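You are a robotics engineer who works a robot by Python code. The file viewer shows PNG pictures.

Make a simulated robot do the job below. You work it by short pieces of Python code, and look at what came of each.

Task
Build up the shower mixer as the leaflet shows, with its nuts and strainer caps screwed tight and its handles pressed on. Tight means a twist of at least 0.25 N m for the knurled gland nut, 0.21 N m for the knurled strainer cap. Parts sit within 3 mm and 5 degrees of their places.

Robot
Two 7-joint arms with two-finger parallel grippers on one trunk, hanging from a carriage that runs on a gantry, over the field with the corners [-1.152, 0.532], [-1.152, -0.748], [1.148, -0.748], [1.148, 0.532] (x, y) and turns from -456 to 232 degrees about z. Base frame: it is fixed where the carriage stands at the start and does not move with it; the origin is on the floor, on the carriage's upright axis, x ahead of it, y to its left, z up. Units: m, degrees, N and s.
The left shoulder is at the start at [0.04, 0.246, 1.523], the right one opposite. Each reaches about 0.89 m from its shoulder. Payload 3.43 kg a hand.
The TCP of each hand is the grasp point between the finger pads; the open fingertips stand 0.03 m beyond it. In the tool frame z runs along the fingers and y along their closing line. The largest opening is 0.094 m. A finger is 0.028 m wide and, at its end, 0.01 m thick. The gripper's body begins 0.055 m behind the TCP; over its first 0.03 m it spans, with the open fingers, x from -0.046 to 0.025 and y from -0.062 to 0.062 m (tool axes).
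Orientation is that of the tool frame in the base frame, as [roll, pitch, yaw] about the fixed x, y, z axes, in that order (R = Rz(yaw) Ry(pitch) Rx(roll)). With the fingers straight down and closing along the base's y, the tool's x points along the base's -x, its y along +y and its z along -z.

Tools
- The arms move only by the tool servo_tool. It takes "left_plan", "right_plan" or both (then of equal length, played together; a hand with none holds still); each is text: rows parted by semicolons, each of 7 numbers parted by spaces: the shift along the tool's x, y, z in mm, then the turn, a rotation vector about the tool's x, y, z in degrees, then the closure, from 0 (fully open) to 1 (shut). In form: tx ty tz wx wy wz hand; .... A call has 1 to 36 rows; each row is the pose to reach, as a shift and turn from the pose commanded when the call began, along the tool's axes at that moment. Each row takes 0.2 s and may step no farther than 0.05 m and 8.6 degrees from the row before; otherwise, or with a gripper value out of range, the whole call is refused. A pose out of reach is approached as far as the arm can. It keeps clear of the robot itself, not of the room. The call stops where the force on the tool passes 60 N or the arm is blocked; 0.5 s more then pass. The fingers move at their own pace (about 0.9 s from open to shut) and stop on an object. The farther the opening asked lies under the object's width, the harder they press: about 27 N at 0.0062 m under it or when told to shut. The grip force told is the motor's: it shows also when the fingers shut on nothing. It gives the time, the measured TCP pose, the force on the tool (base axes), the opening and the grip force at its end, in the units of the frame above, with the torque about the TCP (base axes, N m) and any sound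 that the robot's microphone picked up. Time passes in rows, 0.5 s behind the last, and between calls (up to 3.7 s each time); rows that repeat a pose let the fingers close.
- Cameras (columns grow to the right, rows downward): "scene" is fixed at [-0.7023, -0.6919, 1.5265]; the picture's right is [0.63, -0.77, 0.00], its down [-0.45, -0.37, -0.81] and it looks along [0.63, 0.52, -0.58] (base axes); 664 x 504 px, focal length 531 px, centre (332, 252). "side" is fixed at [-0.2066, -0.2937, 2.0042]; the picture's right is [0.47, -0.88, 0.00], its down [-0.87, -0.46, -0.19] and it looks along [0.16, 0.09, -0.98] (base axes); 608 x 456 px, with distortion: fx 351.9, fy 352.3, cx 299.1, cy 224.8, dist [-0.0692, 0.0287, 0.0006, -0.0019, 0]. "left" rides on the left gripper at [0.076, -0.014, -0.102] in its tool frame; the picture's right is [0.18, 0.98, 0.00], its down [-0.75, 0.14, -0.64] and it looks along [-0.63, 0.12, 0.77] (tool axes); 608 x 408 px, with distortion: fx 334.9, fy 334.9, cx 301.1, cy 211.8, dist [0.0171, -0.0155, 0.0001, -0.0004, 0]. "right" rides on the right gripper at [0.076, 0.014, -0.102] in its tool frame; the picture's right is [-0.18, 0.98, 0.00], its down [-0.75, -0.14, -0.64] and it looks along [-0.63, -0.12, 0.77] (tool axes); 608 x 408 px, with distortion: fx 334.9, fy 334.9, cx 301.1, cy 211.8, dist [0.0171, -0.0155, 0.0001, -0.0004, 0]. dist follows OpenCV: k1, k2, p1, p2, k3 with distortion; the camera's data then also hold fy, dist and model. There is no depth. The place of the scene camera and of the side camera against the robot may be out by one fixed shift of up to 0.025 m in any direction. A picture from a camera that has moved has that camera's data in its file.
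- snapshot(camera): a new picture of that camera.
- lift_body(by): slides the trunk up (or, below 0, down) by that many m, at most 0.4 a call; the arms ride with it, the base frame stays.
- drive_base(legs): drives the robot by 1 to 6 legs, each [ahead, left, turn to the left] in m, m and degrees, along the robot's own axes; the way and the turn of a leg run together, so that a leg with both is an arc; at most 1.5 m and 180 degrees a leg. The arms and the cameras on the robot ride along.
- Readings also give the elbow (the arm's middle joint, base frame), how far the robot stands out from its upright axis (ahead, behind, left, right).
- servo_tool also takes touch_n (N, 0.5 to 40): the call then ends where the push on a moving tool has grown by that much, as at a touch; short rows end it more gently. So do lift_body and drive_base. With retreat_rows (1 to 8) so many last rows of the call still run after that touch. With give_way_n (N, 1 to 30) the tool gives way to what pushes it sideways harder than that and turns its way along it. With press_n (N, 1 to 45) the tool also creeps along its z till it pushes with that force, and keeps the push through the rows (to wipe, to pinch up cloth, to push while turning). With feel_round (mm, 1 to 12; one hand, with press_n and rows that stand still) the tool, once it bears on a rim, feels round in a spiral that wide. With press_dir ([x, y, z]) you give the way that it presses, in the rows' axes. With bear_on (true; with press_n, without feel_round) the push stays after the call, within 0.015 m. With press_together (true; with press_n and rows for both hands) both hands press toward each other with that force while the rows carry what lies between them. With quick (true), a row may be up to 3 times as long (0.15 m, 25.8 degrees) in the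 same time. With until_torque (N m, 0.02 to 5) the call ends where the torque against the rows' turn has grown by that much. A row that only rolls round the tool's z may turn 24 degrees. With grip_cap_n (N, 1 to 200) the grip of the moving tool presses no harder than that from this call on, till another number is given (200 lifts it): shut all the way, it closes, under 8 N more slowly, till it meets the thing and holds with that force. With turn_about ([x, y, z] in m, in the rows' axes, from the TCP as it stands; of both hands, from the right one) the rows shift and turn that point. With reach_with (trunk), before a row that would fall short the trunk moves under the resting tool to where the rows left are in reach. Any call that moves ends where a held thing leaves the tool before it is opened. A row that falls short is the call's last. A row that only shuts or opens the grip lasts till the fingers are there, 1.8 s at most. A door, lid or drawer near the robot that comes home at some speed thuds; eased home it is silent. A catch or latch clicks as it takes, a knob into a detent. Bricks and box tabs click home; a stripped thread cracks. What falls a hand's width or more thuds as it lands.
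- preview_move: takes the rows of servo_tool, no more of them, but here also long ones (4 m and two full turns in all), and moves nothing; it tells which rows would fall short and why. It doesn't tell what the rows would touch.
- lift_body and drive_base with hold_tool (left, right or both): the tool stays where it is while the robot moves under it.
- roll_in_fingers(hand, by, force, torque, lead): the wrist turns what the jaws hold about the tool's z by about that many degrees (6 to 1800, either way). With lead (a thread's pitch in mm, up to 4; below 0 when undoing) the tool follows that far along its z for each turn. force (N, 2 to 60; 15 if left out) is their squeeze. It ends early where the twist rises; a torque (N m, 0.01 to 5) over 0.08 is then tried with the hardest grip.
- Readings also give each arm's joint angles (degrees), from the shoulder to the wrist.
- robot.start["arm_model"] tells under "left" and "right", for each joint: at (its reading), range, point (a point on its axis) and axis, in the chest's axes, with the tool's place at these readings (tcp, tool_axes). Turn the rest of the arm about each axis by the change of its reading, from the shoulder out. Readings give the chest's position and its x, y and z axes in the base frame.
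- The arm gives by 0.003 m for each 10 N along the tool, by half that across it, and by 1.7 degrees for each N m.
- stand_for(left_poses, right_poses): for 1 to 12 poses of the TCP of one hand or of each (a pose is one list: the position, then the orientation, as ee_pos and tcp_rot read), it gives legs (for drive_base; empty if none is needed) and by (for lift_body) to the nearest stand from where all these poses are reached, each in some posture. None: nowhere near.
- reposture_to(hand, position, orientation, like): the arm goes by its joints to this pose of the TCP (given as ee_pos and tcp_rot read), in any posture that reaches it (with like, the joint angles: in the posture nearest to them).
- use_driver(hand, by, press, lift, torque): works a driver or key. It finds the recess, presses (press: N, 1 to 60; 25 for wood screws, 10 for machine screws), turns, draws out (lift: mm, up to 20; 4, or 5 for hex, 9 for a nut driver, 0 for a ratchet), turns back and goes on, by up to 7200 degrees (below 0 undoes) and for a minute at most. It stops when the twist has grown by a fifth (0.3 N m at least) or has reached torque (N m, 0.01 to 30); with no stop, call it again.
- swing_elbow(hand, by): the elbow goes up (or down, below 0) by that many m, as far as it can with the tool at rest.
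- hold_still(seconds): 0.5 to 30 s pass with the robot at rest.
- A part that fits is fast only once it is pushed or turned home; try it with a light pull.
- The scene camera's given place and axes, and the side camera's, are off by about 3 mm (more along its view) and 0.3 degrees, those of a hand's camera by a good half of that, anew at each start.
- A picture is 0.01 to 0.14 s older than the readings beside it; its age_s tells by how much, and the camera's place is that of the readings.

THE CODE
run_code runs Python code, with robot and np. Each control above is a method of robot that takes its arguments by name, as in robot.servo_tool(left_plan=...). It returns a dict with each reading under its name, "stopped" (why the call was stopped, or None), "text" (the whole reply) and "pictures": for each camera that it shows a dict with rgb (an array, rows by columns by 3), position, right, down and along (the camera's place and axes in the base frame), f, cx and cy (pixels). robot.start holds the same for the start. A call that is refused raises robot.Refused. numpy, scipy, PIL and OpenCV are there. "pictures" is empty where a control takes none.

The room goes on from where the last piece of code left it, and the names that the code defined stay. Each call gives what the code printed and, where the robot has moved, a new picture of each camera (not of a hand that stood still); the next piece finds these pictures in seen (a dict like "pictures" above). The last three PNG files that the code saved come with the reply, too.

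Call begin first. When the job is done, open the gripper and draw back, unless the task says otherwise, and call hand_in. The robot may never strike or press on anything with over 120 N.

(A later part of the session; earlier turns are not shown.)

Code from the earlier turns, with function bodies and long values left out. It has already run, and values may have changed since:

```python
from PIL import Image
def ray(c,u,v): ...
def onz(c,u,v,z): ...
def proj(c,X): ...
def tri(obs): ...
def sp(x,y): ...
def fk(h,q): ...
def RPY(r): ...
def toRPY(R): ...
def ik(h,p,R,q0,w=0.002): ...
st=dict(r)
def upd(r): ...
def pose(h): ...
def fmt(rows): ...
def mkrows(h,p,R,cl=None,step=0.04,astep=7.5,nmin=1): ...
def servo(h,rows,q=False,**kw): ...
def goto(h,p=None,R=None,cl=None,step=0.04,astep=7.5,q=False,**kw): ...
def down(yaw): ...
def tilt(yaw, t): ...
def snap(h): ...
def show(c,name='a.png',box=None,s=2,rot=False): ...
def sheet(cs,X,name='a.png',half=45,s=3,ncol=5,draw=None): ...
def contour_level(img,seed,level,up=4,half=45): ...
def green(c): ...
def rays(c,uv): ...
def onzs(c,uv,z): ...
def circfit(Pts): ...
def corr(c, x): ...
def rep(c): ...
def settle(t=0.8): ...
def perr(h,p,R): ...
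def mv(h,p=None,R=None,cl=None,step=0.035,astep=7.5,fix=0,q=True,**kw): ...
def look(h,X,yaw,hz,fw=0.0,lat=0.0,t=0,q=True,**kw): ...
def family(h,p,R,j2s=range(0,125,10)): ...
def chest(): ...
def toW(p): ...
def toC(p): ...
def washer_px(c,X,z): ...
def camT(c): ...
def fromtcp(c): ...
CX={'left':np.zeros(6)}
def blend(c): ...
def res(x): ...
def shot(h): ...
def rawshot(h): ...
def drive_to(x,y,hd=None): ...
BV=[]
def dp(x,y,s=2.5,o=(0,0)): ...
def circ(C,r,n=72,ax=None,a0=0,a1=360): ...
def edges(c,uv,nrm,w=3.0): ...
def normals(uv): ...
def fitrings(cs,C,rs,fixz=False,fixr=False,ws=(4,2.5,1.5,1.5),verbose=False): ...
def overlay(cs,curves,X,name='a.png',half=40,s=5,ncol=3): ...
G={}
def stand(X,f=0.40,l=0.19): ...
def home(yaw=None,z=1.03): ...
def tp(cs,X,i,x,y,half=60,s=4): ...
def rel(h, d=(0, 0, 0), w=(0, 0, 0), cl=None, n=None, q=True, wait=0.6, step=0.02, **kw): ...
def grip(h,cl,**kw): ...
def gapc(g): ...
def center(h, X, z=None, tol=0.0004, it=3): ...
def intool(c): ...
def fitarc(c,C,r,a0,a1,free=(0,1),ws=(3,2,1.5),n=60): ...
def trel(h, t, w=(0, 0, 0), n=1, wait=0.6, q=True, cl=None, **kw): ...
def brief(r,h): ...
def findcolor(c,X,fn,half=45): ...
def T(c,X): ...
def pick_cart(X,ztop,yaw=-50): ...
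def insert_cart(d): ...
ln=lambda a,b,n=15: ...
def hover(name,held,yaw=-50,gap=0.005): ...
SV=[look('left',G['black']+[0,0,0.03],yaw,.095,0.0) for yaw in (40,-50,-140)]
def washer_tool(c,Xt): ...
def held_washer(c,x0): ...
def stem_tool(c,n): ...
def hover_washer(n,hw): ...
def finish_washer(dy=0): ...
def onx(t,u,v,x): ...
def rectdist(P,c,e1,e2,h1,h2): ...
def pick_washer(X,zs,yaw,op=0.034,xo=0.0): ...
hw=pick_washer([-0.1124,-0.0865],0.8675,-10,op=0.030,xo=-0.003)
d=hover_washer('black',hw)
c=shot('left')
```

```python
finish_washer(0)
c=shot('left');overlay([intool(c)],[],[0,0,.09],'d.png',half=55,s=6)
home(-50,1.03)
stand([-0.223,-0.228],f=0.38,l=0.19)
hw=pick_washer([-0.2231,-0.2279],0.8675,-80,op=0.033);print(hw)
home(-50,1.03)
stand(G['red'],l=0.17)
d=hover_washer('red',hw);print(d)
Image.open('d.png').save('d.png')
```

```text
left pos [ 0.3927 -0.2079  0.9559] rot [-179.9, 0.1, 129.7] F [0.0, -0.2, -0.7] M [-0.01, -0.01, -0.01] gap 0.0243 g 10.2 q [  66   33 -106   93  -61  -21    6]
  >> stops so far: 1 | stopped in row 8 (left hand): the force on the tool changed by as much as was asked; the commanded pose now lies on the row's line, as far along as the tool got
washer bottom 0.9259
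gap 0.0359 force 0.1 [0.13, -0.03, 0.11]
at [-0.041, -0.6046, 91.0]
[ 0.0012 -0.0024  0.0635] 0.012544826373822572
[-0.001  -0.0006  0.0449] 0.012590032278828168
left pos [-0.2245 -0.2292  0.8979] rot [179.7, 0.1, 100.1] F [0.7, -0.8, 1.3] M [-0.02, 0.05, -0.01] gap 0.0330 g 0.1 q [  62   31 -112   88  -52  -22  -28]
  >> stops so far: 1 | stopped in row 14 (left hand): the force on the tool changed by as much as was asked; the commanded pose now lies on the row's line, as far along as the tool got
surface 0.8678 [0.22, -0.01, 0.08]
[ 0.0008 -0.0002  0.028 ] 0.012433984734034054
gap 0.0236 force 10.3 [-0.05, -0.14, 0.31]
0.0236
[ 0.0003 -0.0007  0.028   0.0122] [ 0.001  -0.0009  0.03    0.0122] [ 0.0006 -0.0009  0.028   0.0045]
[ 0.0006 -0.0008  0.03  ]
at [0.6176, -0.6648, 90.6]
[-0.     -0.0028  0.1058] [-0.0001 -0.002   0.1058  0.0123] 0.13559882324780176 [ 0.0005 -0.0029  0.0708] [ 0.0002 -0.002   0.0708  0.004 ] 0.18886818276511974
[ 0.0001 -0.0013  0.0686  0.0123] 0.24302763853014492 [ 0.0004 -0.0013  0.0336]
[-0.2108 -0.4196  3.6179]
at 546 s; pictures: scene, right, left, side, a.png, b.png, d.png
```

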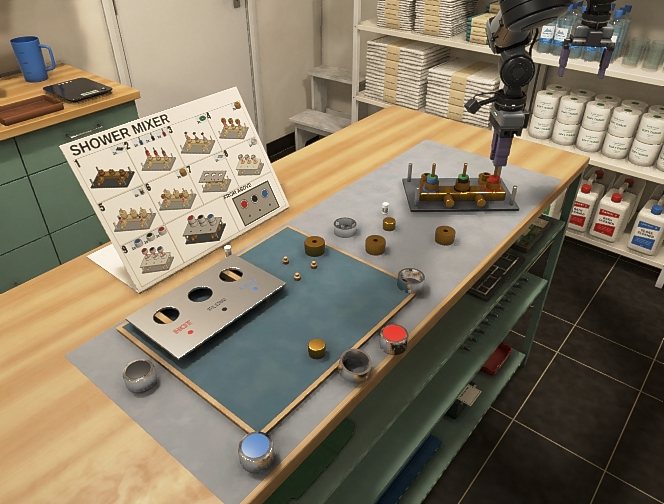

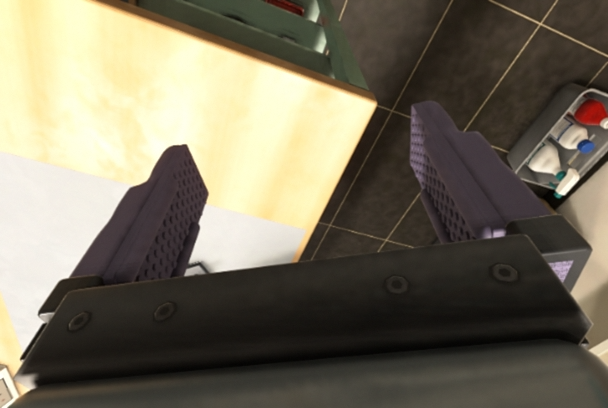

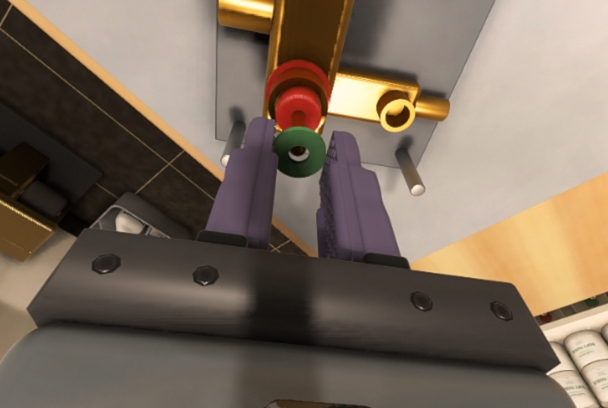

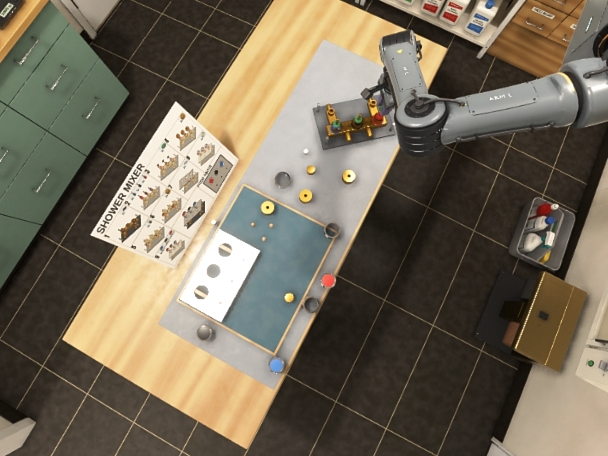

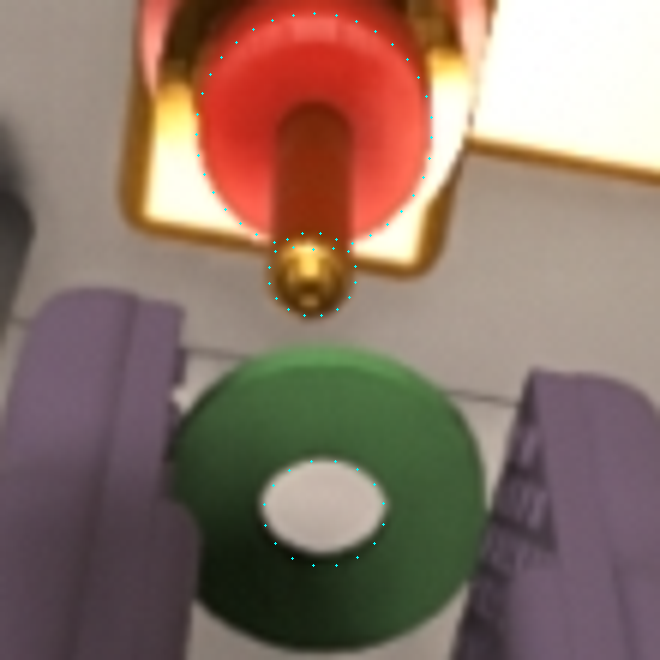

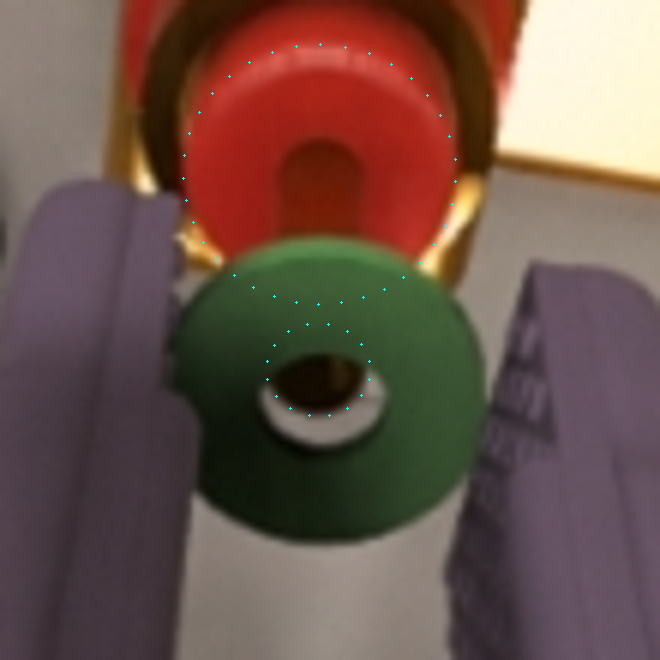

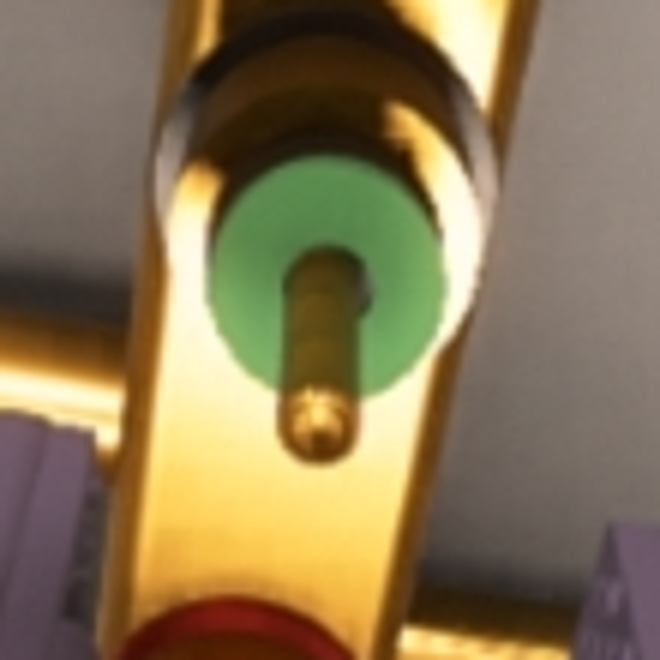

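```python
trel('left',[-0.2,-0.4,0.8])
r=trel('left',[0,0,10],n=10,touch_n=1.5)
c=shot('left');print(c['tp'],st['left_finger_gap'],st['left_mean force']);overlay([intool(c)],[],[0,0,.04],'a.png',half=55,s=6)
assert not r.get('stopped')
finish_washer(-0.2)
home(-50,1.03)
N3=np.array([0.221,-0.267,0.888])
stand(N3,l=0.2)
grip('left',0.0,grip_cap_n=200)
V=[look('left',N3,yaw,.10,0.0) for yaw in (-140,-50,30)]
overlay(V,[],N3,'c.png',half=60,s=4)
```

```text
[ 0.4445 -0.2666  0.9829] 0.0236 [0.16, -0.35, 0.18]
left pos [ 0.4447 -0.2668  0.9563] rot [-179.9, 0.1, 129.9] F [-0.5, 0.7, 1.1] M [0.05, -0.02, 0.03] gap 0.0236 g 10.7 q [  65   34 -104   93  -63  -22    6]
  >> stops so far: 1 | stopped in row 7 (left hand): the force on the tool changed by as much as was asked; the commanded pose now lies on the row's line, as far along as the tool got
washer bottom 0.9263
gap 0.0357 force 0.0 [0.07, -0.21, -0.3]
at [0.43, -0.6693, 90.6]
gap 0.0935 force 0.0 [-0.26, -0.01, 0.0]
at 576 s; pictures: scene, right, left, side, a.png, b.png, c.png
```

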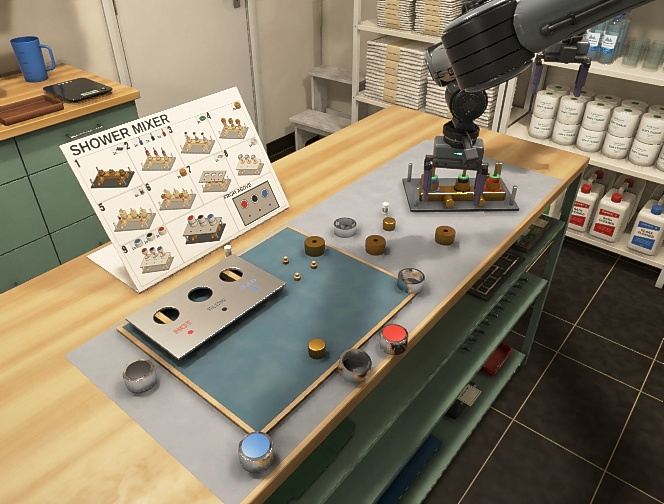

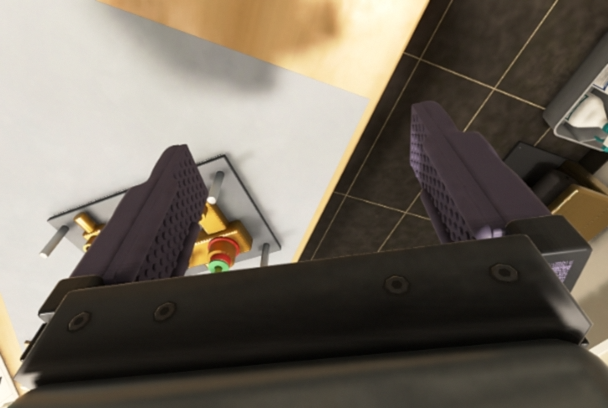

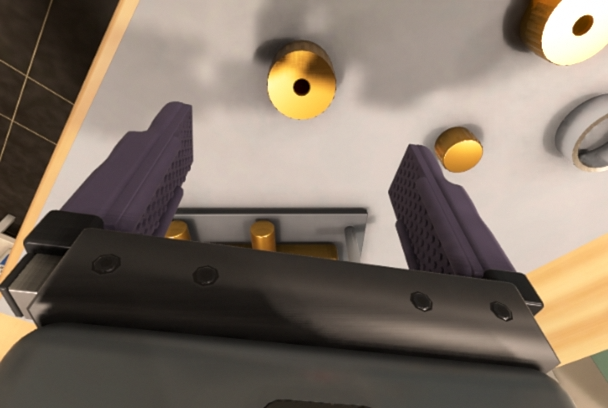

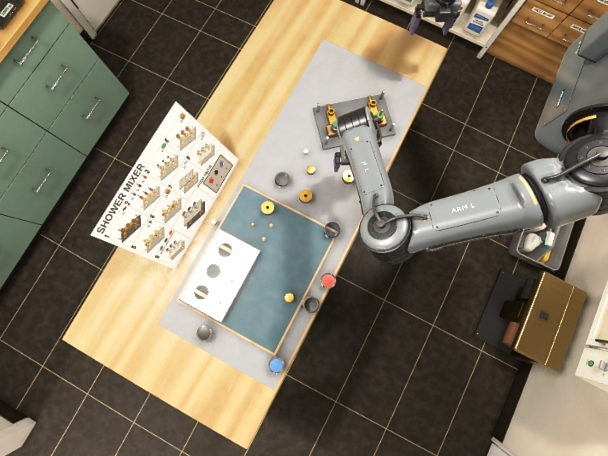

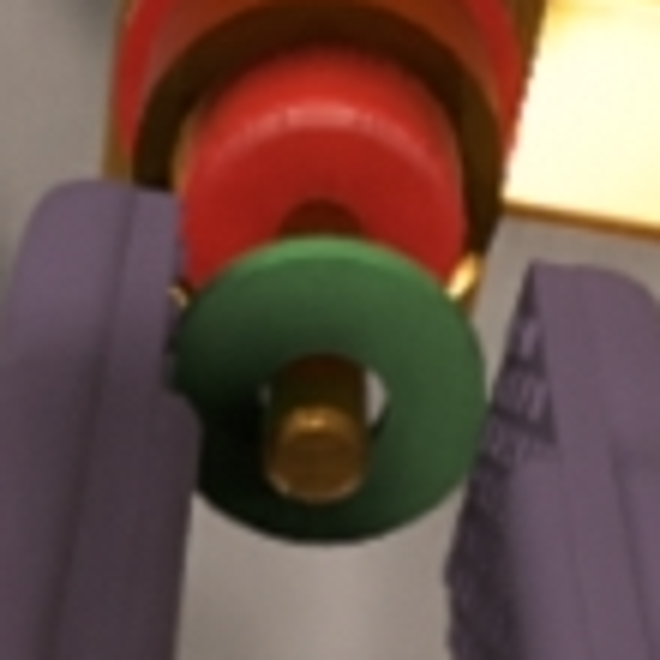

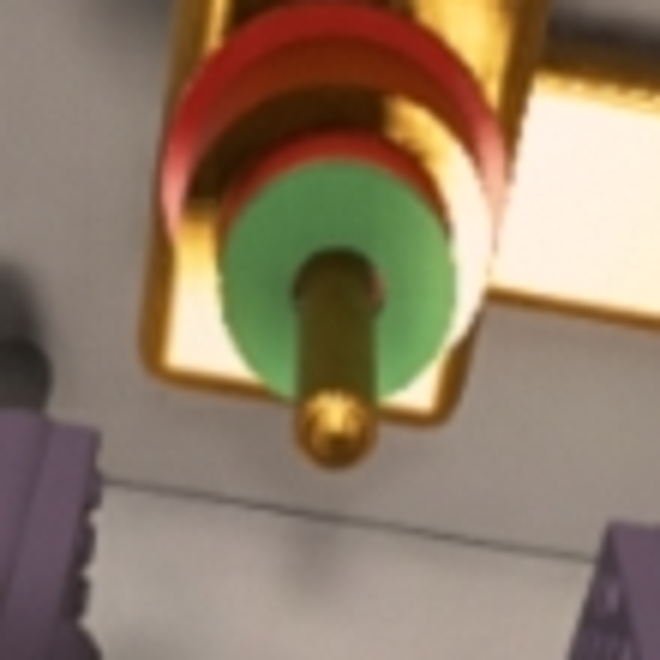

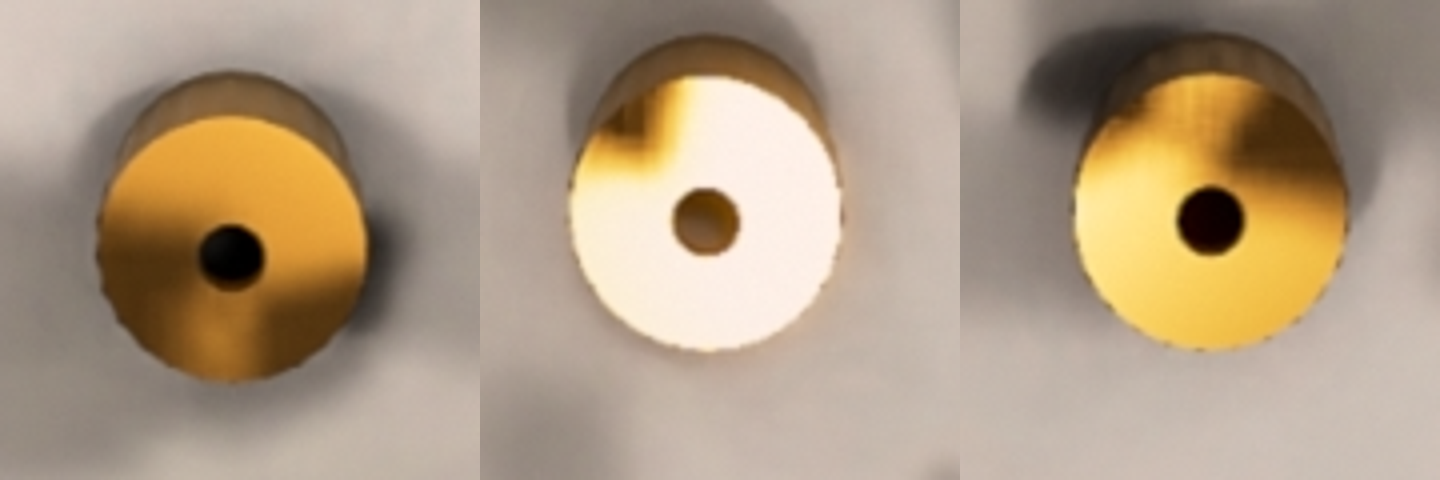

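```python
C0,e=tri([tp(V,N3,0,232,258),tp(V,N3,1,706,221),tp(V,N3,2,1211,220)]);print(C0,e)
x,e=fitrings(V,C0,[0.0205,0.0052]);print(x,e);Nx=x
for c in V:
    t=intool(c);Xt=T(c,[x[0],x[1],0.860]);print(fitarc(t,Xt,x[3],-60,60,free=(2,))[0]-np.r_[Xt,0])
overlay(V,[circ(x[:3],x[3],48),circ(x[:3],x[4],16),circ([x[0],x[1],.860],x[3],48)],N3,'c.png',half=60,s=4)
```

```text
[ 0.2178 -0.2677  0.8858] [0.0005261917527035009, 0.0005852853387392842, 0.00024596875953513786]
[ 0.218  -0.2677  0.8865  0.0206  0.0052] 0.25089374006331144
[ 0.      0.     -0.003   0.0206]
[0.     0.     0.0014 0.0206]
[ 0.      0.     -0.0025  0.0206]
at 576 s; pictures: c.png
```

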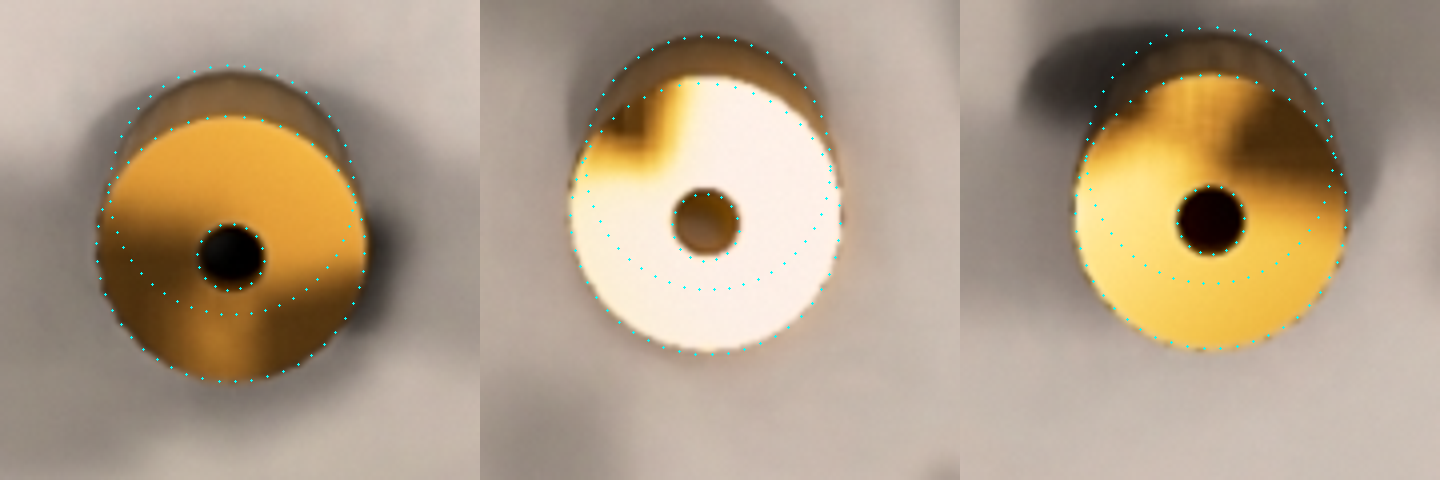

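```python
def pick_round(X,ztop,rs,depth,yaw,op,cap=200,xo=0.0,up=0.08,ws=(4,2.5,1.5,1.5)):
    # fingertips end 'depth' below the top
    R=down(yaw);zt=0.030-depth
    mv('left',[X[0],X[1],ztop+0.11],R,cl=gapc(op))
    mv('left',[X[0],X[1],ztop+0.045],R)
    c=shot('left');t=intool(c);Xt=T(c,[X[0],X[1],ztop])
    x,e=fitrings([t],Xt,rs,fixz=True,fixr=True,ws=ws);print('top in tool',x,e)
    trel('left',[(x[0]-xo)*1000,x[1]*1000+0.7,0])
    r=trel('left',[0,0,(Xt[2]-zt)*1000],n=6,touch_n=4);assert not r.get('stopped')
    c1=shot('left');t1=intool(c1);z1=T(c1,[X[0],X[1],ztop])[2];x,e=fitrings([t1],[xo,-.0007,z1],rs,fixz=True,fixr=True,ws=ws);print(x,e,c1['tp'])
    if np.hypot(x[0]-xo,x[1]+.0007)>0.0004: trel('left',[(x[0]-xo)*1000,x[1]*1000+0.7,0])
    z1=(z1+T(shot('left'),[X[0],X[1],ztop])[2])/2
    grip('left',1.0,grip_cap_n=cap)
    rel('left',[0,0,0.02],n=3);rel('left',[0,0,up-0.02])
    c3=shot('left');t3=intool(c3);x3,e=fitrings([t3],[xo,-.0007,z1],rs,fixz=True,fixr=True,ws=(2.5,1.5,1.5));print('held',x3,e)
    overlay([t1,t3],[circ(x3[:3],r_,36) for r_ in rs],[0,0,.02],'c.png',half=70,s=4)
    return x3[:3]
hn=pick_round(Nx,0.8855,[0.0206,0.0052],0.019,-50,0.054)
home(-50,1.04)
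stand(G['red'],l=0.17)
def hover_nut(n,hn,yaw=-50):
    X=G[n+'_tip']
    mv('left',[X[0],X[1],1.05],down(yaw))
    c=shot('left');t=intool(c);Xs=T(c,[*G[n][:2],0.9155])
    xr,e=fitarc(t,Xs,0.017,-90,90);print(Xs,xr,e)
    Xw=T(c,[*G[n][:2],0.9595])
    xs,e2=fitarc(t,np.r_[xr[:2],Xw[2]],0.004,100,260,ws=(2.5,1.5));print(xs,e2)
    overlay([t],[circ(xr[:3],.017,36),circ(xs[:3],.004,16),circ(hn,.0052,16)],[0,0,.06],'a.png',half=70,s=5)
    return xr,xs
xr,xs=hover_nut('red',hn)
```

```text
top in tool [ 0.0017 -0.0005  0.0449  0.0206  0.0052] 0.12288399119947241
[ 0.0005 -0.001   0.011   0.0206  0.0052] 0.2542439235755437 [ 0.218  -0.2667  0.8965]
gap 0.0407 force 26.5 [0.17, 0.27, -0.31]
held [ 0.0005 -0.0011  0.011   0.0206  0.0052] 0.34387531323788934
at [0.6195, -0.6635, 90.4]
[-0.0002  0.0007  0.1353] [-0.0007  0.0007  0.1353  0.017 ] 0.11320369187762959
[-0.004   0.0026  0.0913  0.004 ] 0.0
at 598 s; pictures: scene, right, left, side, c.png, a.png
```

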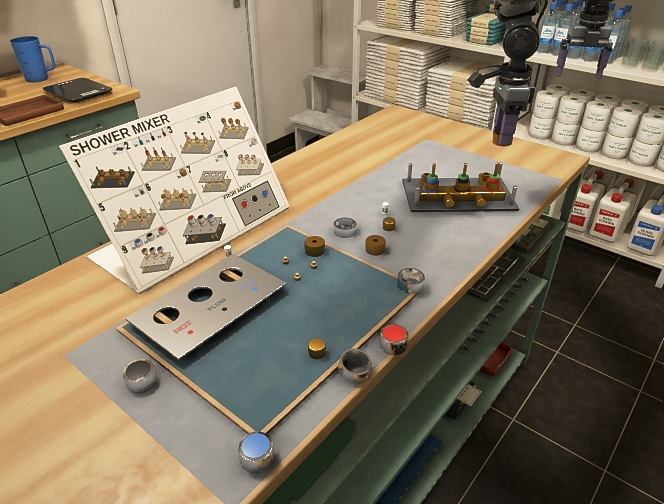

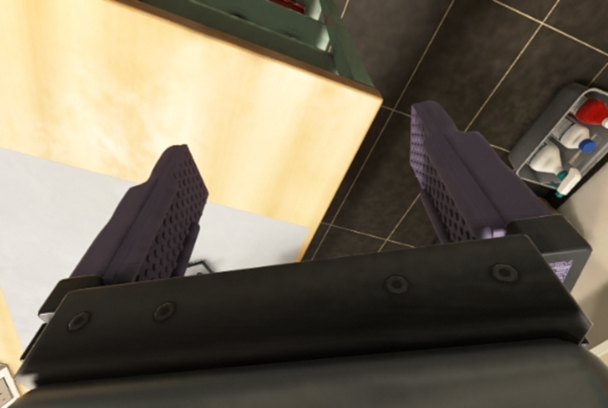

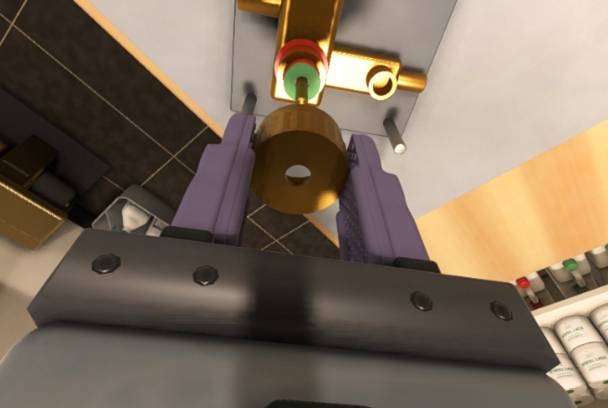

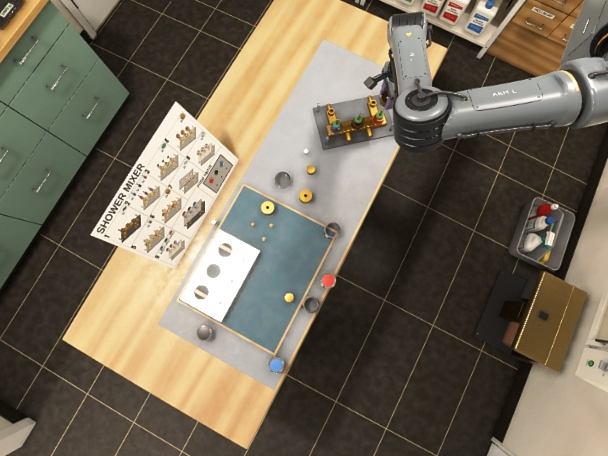

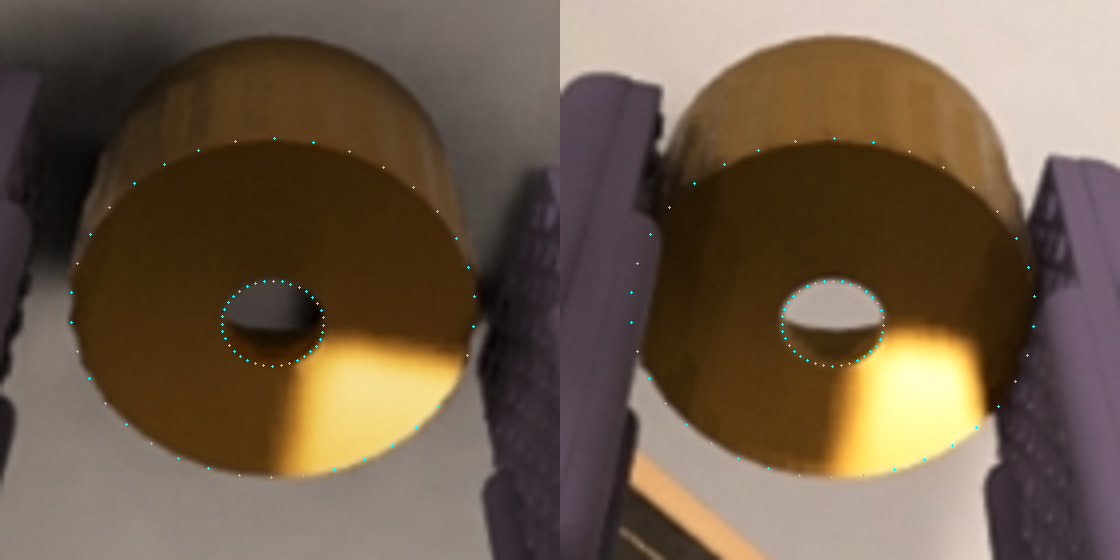

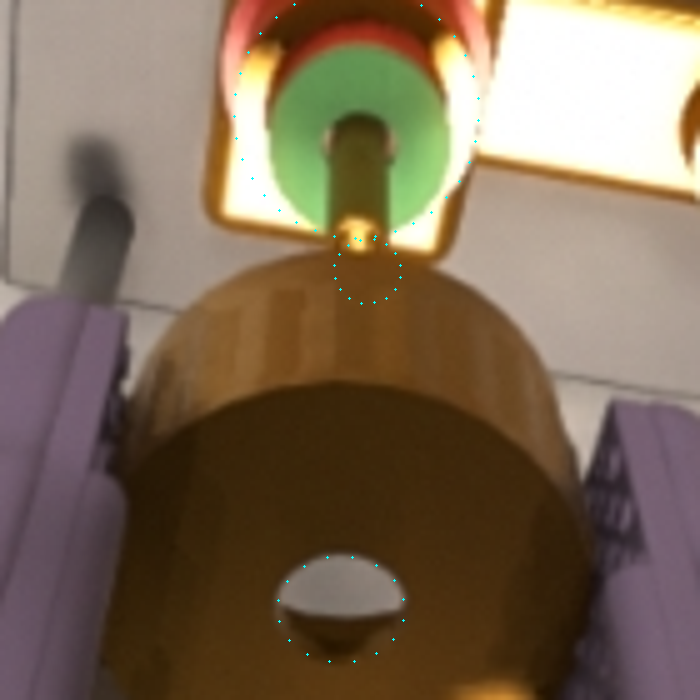

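```python
def near_nut(n,hn,xr):
    trel('left',[(xr[0]-hn[0])*1000,(xr[1]-hn[1])*1000,(xr[2]-(hn[2]+0.006+0.005+0.045))*1000],n=6)
    c=shot('left');t=intool(c);Xs=T(c,[*G[n][:2],0.9155])
    x2,e=fitarc(t,[hn[0],hn[1],Xs[2]],0.017,-55,55);print(Xs,x2,e)
    overlay([t],[circ(x2[:3],.017,36),circ(hn,.0052,16)],[0,0,.04],'a.png',half=70,s=5)
    return (x2[:3]-hn)*1000
hn=np.array([0.0004,-0.0009,0.011])
d=near_nut('red',hn,xr);print(d)
```

```text
[ 0.0001 -0.0005  0.0665] [-0.0001 -0.0011  0.0665  0.017 ] 0.11821863583959888
[-0.4978 -0.1529 55.4577]
at 600 s; pictures: scene, left, side, a.png
```

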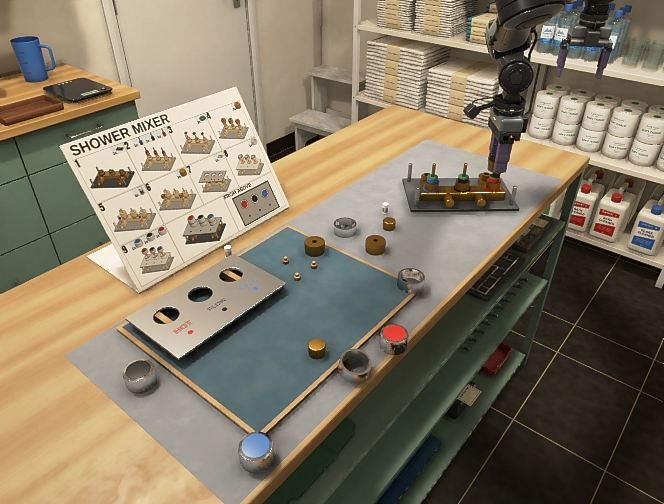

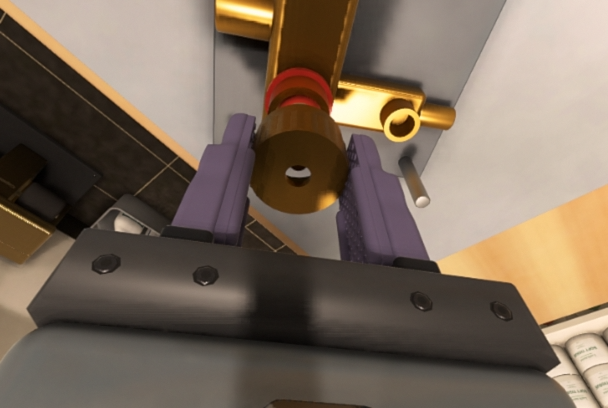

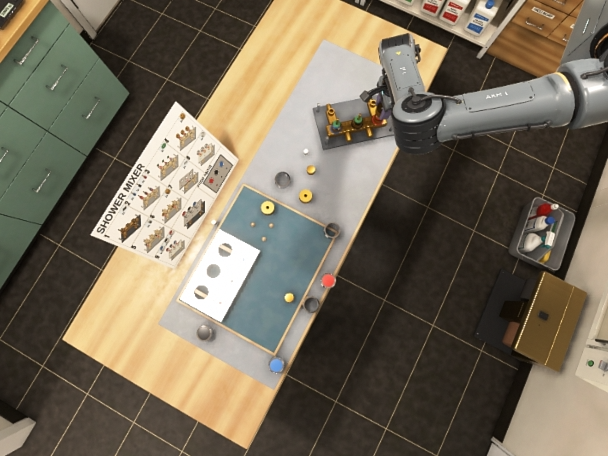

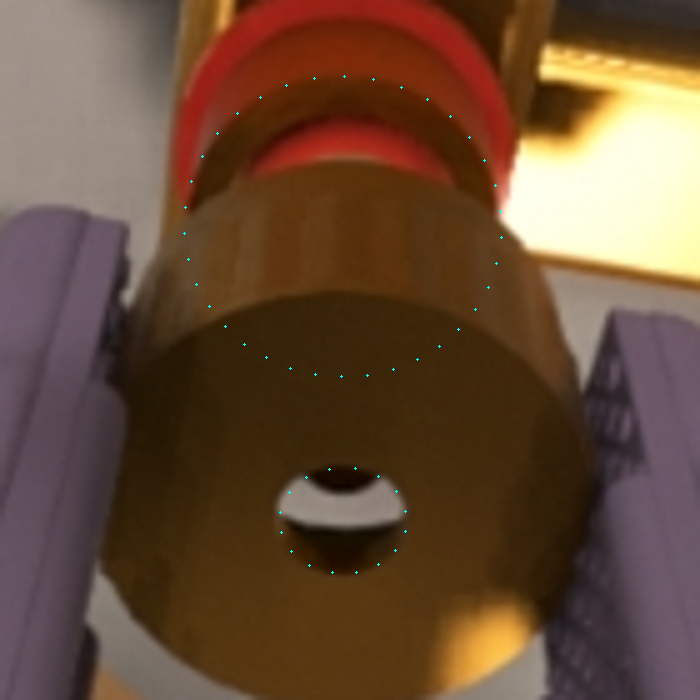

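```python
trel('left',[d[0],d[1],2])
r=trel('left',[0,0,16],n=12,touch_n=2.5)
print('nut top',st['left_ee_pos'][2]-hn[2],st['left_mean force'])
if not r.get('stopped'):
    r=trel('left',[0,0,30],n=20,touch_n=3)
    print('nut top',st['left_ee_pos'][2]-hn[2],st['left_mean force'])
c=shot('left');overlay([intool(c)],[],[0,0,.03],'a.png',half=80,s=5)
```

```text
nut top 0.954 [0.05, 0.28, -0.83]
left pos [ 0.4441 -0.2674  0.9532] rot [-179.8, 0.0, 129.8] F [-0.4, -1.7, 0.3] M [-0.02, 0.0, -0.02] gap 0.0407 g 27.3 q [  67   32 -108   94  -60  -21    8]
  >> stops so far: 1 | stopped in row 11 (left hand): the force on the tool changed by as much as was asked; the commanded pose now lies on the row's line, as far along as the tool got
nut top 0.941 [0.31, 0.02, -0.55]
at 608 s; pictures: scene, left, side, a.png
```

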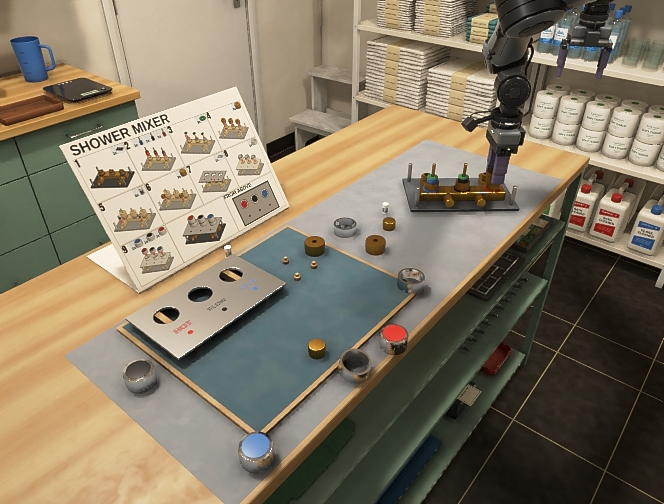

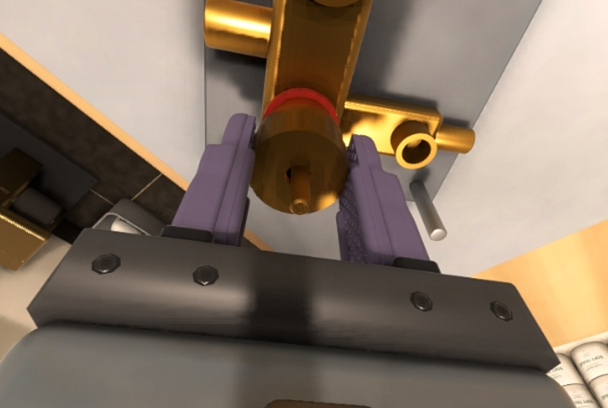

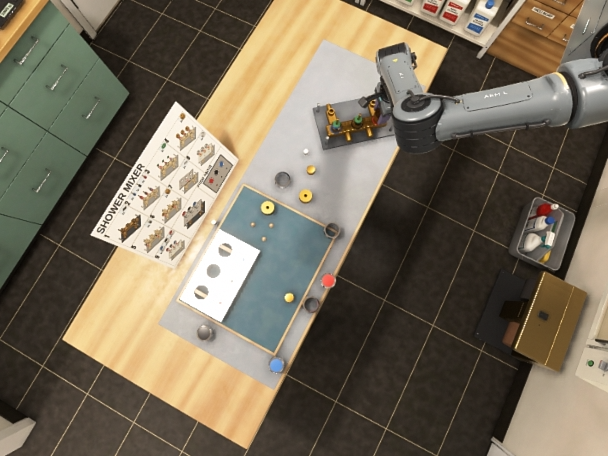

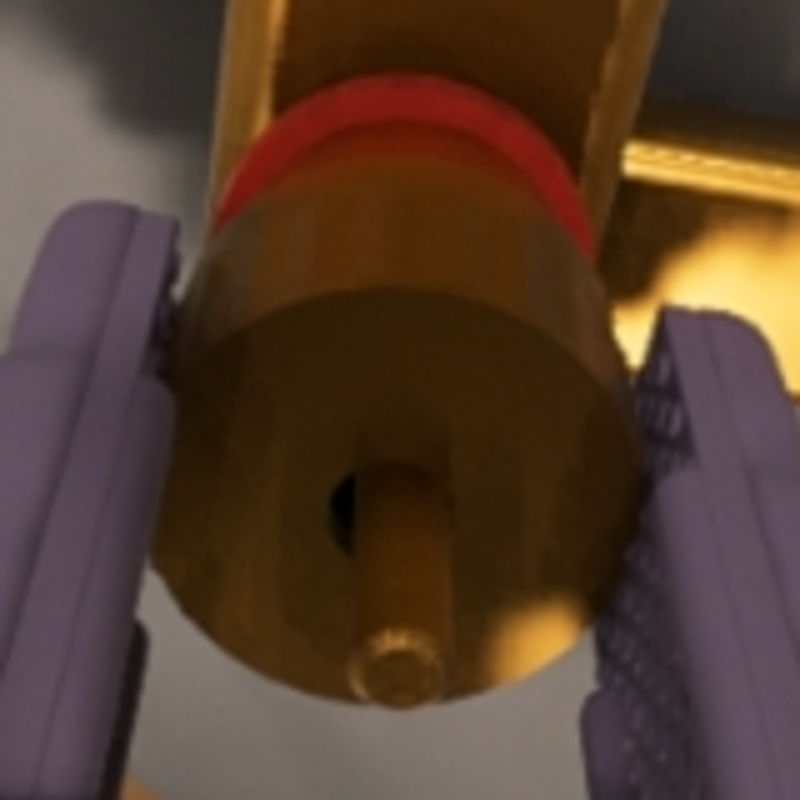

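```python
cs=[corr(blend(k['raw']),CX['left']) for k in BV]+SV
for k in cs:
    t=intool(k)
    for n in ('red','black'):
        Xs=T(k,G[n]);uv=proj(t,Xs)
        if uv[1]>200: continue
        xr,e=fitrings([t],Xs,[0.017,0.0128],fixz=True,fixr=True)
        a=np.degrees(np.arctan2(t['position'][1]-Xs[1],t['position'][0]-Xs[0]))
        x,e=fitarc(t,[xr[0],xr[1],xr[2]+0.019],0.0205,a-85,a+85,free=(2,3));print(n,x[2]-xr[2],x[3],e)
```

```text
red 0.022647693997561016 0.01947799976340714 0.25530376704171254
black 0.021435057398228125 0.019568147496588154 0.15572128630905094
red 0.02148816698247505 0.019763787733631653 0.09074063361253809
black 0.021864605743805263 0.019509735506956425 0.09347295611646728
red 0.02194171685647739 0.019298739499992477 0.19099634676069852
black 0.020329286577195446 0.019555694552042407 0.3789566839308264
red 0.02203668991202118 0.019512134590473 0.10866788283630899
black 0.020910258626263972 0.019537420628145587 0.1381778566336097
red 0.021461452901553255 0.019755891057385178 0.10612061476094209
black 0.018645066271239255 0.01975711274123024 0.3543188809336464
red 0.021696494054092644 0.019357598265078716 0.13852872374746064
black 0.019311149699451607 0.019530485478364876 0.3950235121177541
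at 608 s; pictures: none, as the robot has not moved
```

```python
def collar(n,c=None,span=50,guess=None):
    c=c or shot('left');t=intool(c);Xs=T(c,[*G[n][:2],0.9155-0.0216])
    g=Xs[:2] if guess is None else guess
    x,e=fitarc(t,[g[0],g[1],Xs[2]],0.0195,-span,span);return x,e,t
x,e,t=collar('red');print(x,e)
trel('left',[0,0,-1.5])
x,e,t=collar('red');print(x,e)
trel('left',[(x[0]-hn[0])*1000,(x[1]-hn[1])*1000,0])
x,e,t=collar('red');print(x,e)
r=trel('left',[0,0,14],n=14,touch_n=3)
print('nut top',st['left_ee_pos'][2]-hn[2],st['left_mean force'])
x,e,t=collar('red');print(x,e)
overlay([t],[circ(x[:3],.0195,36)],[0,0,.03],'a.png',half=80,s=5)
```

```text
[ 0.0001 -0.0002  0.0583  0.0195] 0.1051675905784727
[ 0.     -0.0013  0.0611  0.0195] 0.11885065144209364
[ 0.0015 -0.0003  0.0595  0.0195] 0.10303584242125813
left pos [ 0.4438 -0.2669  0.9531] rot [-179.8, 0.0, 129.8] F [0.2, 0.2, -0.1] M [-0.04, 0.04, -0.01] gap 0.0407 g 26.6 q [  67   32 -108   94  -60  -21    8]
  >> stops so far: 1 | stopped in row 5 (left hand): the force on the tool changed by as much as was asked; the commanded pose now lies on the row's line, as far along as the tool got
nut top 0.9420999999999999 [0.31, 0.26, -0.16]
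[ 0.0014 -0.0012  0.0588  0.0195] 0.06239396129550071
at 613 s; pictures: scene, side, a.png
```

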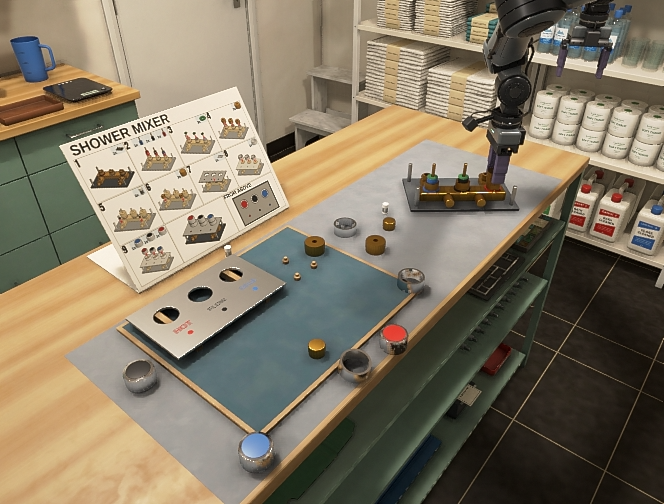

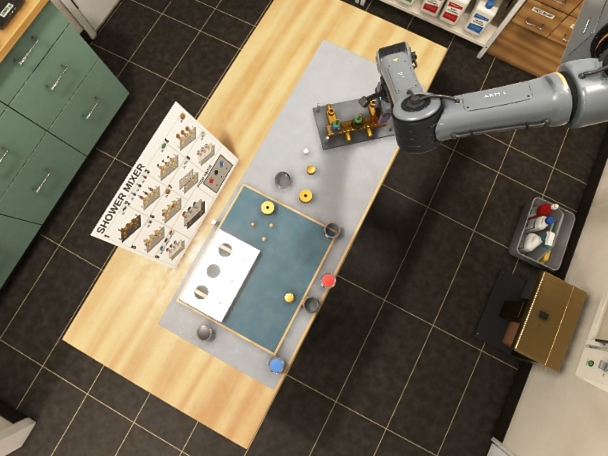

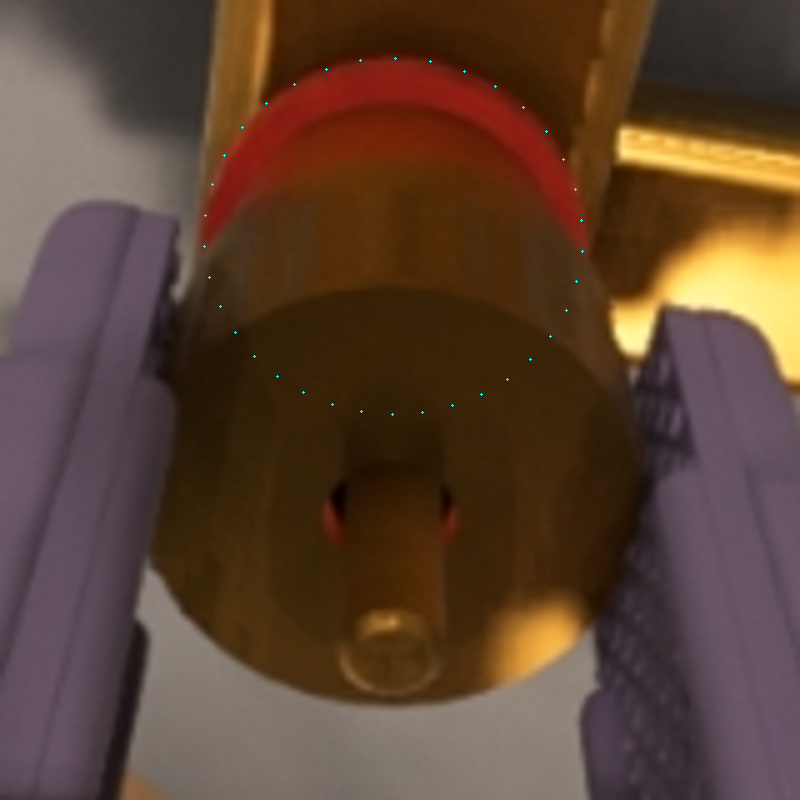

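```python
trel('left',[0.9,-0.1,-0.8])
x,e,t=collar('red');print(x,e)
r=servo('left',[[0,0,0,0,0,0,1.0]]*8,press_n=4);settle()
print('nut top',st['left_ee_pos'][2]-hn[2],st['left_mean force'])
x,e,t=collar('red');print(x,e)
overlay([t],[circ(x[:3],.0195,36)],[0,0,.03],'a.png',half=80,s=5)
```

```text
[ 0.0002 -0.001   0.0586  0.0195] 0.06855193984582791
left pos [ 0.4422 -0.2663  0.9482] rot [-179.8, 0.0, 129.8] F [-1.2, -0.6, 3.7] M [-0.01, 0.01, 0.02] gap 0.0406 g 26.1 q [  66   32 -108   93  -60  -21    7]
  >> stops so far: 1
nut top 0.9372 [-0.73, -0.54, 2.95]
[-0.     -0.0008  0.0542  0.0195] 0.007316109059348857
at 616 s; pictures: scene, left, side, a.png
```

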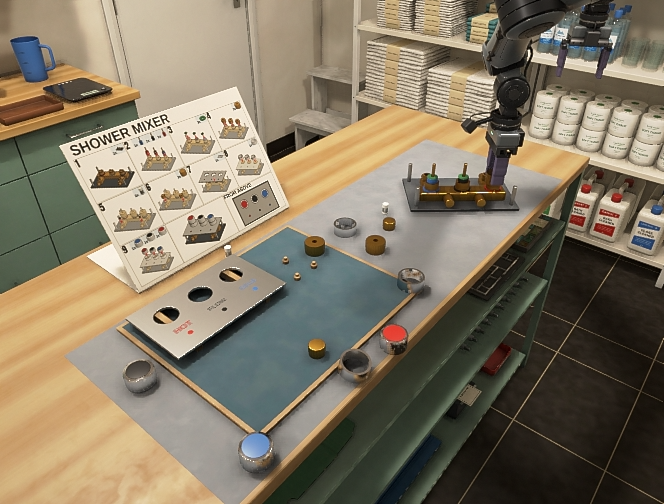

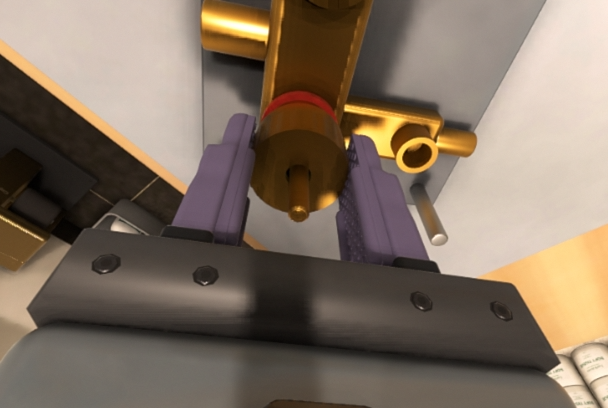

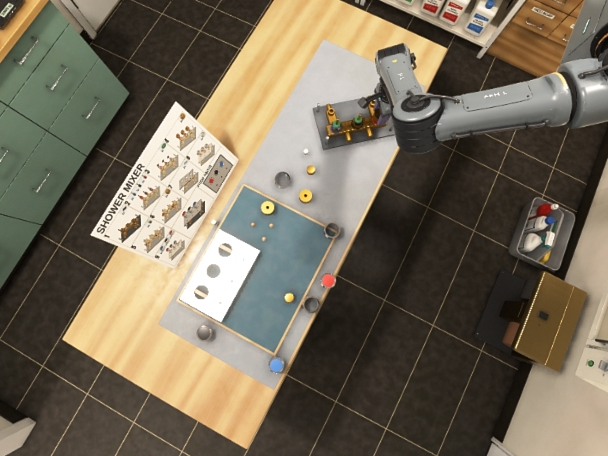

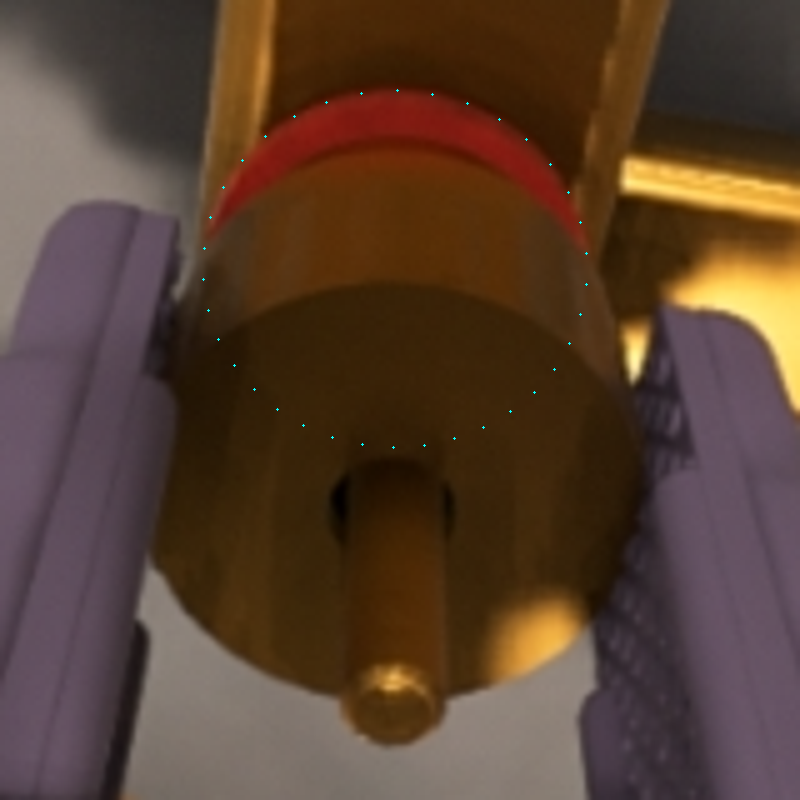

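```python
def turn(deg,n,press=4,ut=0.2,**kw):
    rows=[[0,0,0,0,0,deg*i/n,1.0] for i in range(1,n+1)]
    y0=st['left_tcp_rot'][2]
    k=dict(until_torque=ut,**kw)
    if press: k['press_n']=press
    r=servo('left',rows,False,**k);settle(0.6)
    print('turned',round((y0-st['left_tcp_rot'][2]+90)%360-90,1),'z',st['left_ee_pos'][2],'F',st['left_mean force'],'M',st['left_moment'])
    return r
for i in range(3):
    r=turn(45,9)
    if r.get('stopped'): break
x,e,t=collar('red');print(x,e)
overlay([t],[circ(x[:3],.0195,36)],[0,0,.03],'a.png',half=80,s=5)
```

```text
left pos [ 0.4423 -0.2668  0.9493] rot [-179.9, 0.0, 85.2] F [0.3, -0.6, 3.6] M [0.01, -0.02, 0.05] gap 0.0406 g 26.3 q [  72   30 -116   94  -56  -18  -34]
  >> stops so far: 1
turned 44.7 z 0.9493 F [0.2, -0.21, 3.11] M [-0.03, 0.0, 0.04]
left pos [ 0.4444 -0.2682  0.949 ] rot [-179.9, 0.0, 40.1] F [2.3, -1.2, 3.4] M [0.01, 0.07, 0.05] gap 0.0406 g 26.8 q [  77   28 -124   95  -51  -15  -75]
  >> stops so far: 1
turned 45.1 z 0.949 F [2.08, -0.64, 2.92] M [0.08, 0.06, 0.03]
left pos [ 0.444  -0.2672  0.9482] rot [-179.7, -0.2, -4.8] F [3.1, -1.2, 3.4] M [0.02, 0.05, 0.03] gap 0.0406 g 26.6 q [  82   24 -133   96  -44  -12 -116]
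  >> stops so far: 1
turned 44.9 z 0.9482 F [2.23, -0.92, 2.92] M [0.0, 0.06, 0.03]
[-0.0003 -0.0006  0.0541  0.0195] 0.0802584244696078
at 625 s; pictures: scene, left, side, a.png
```

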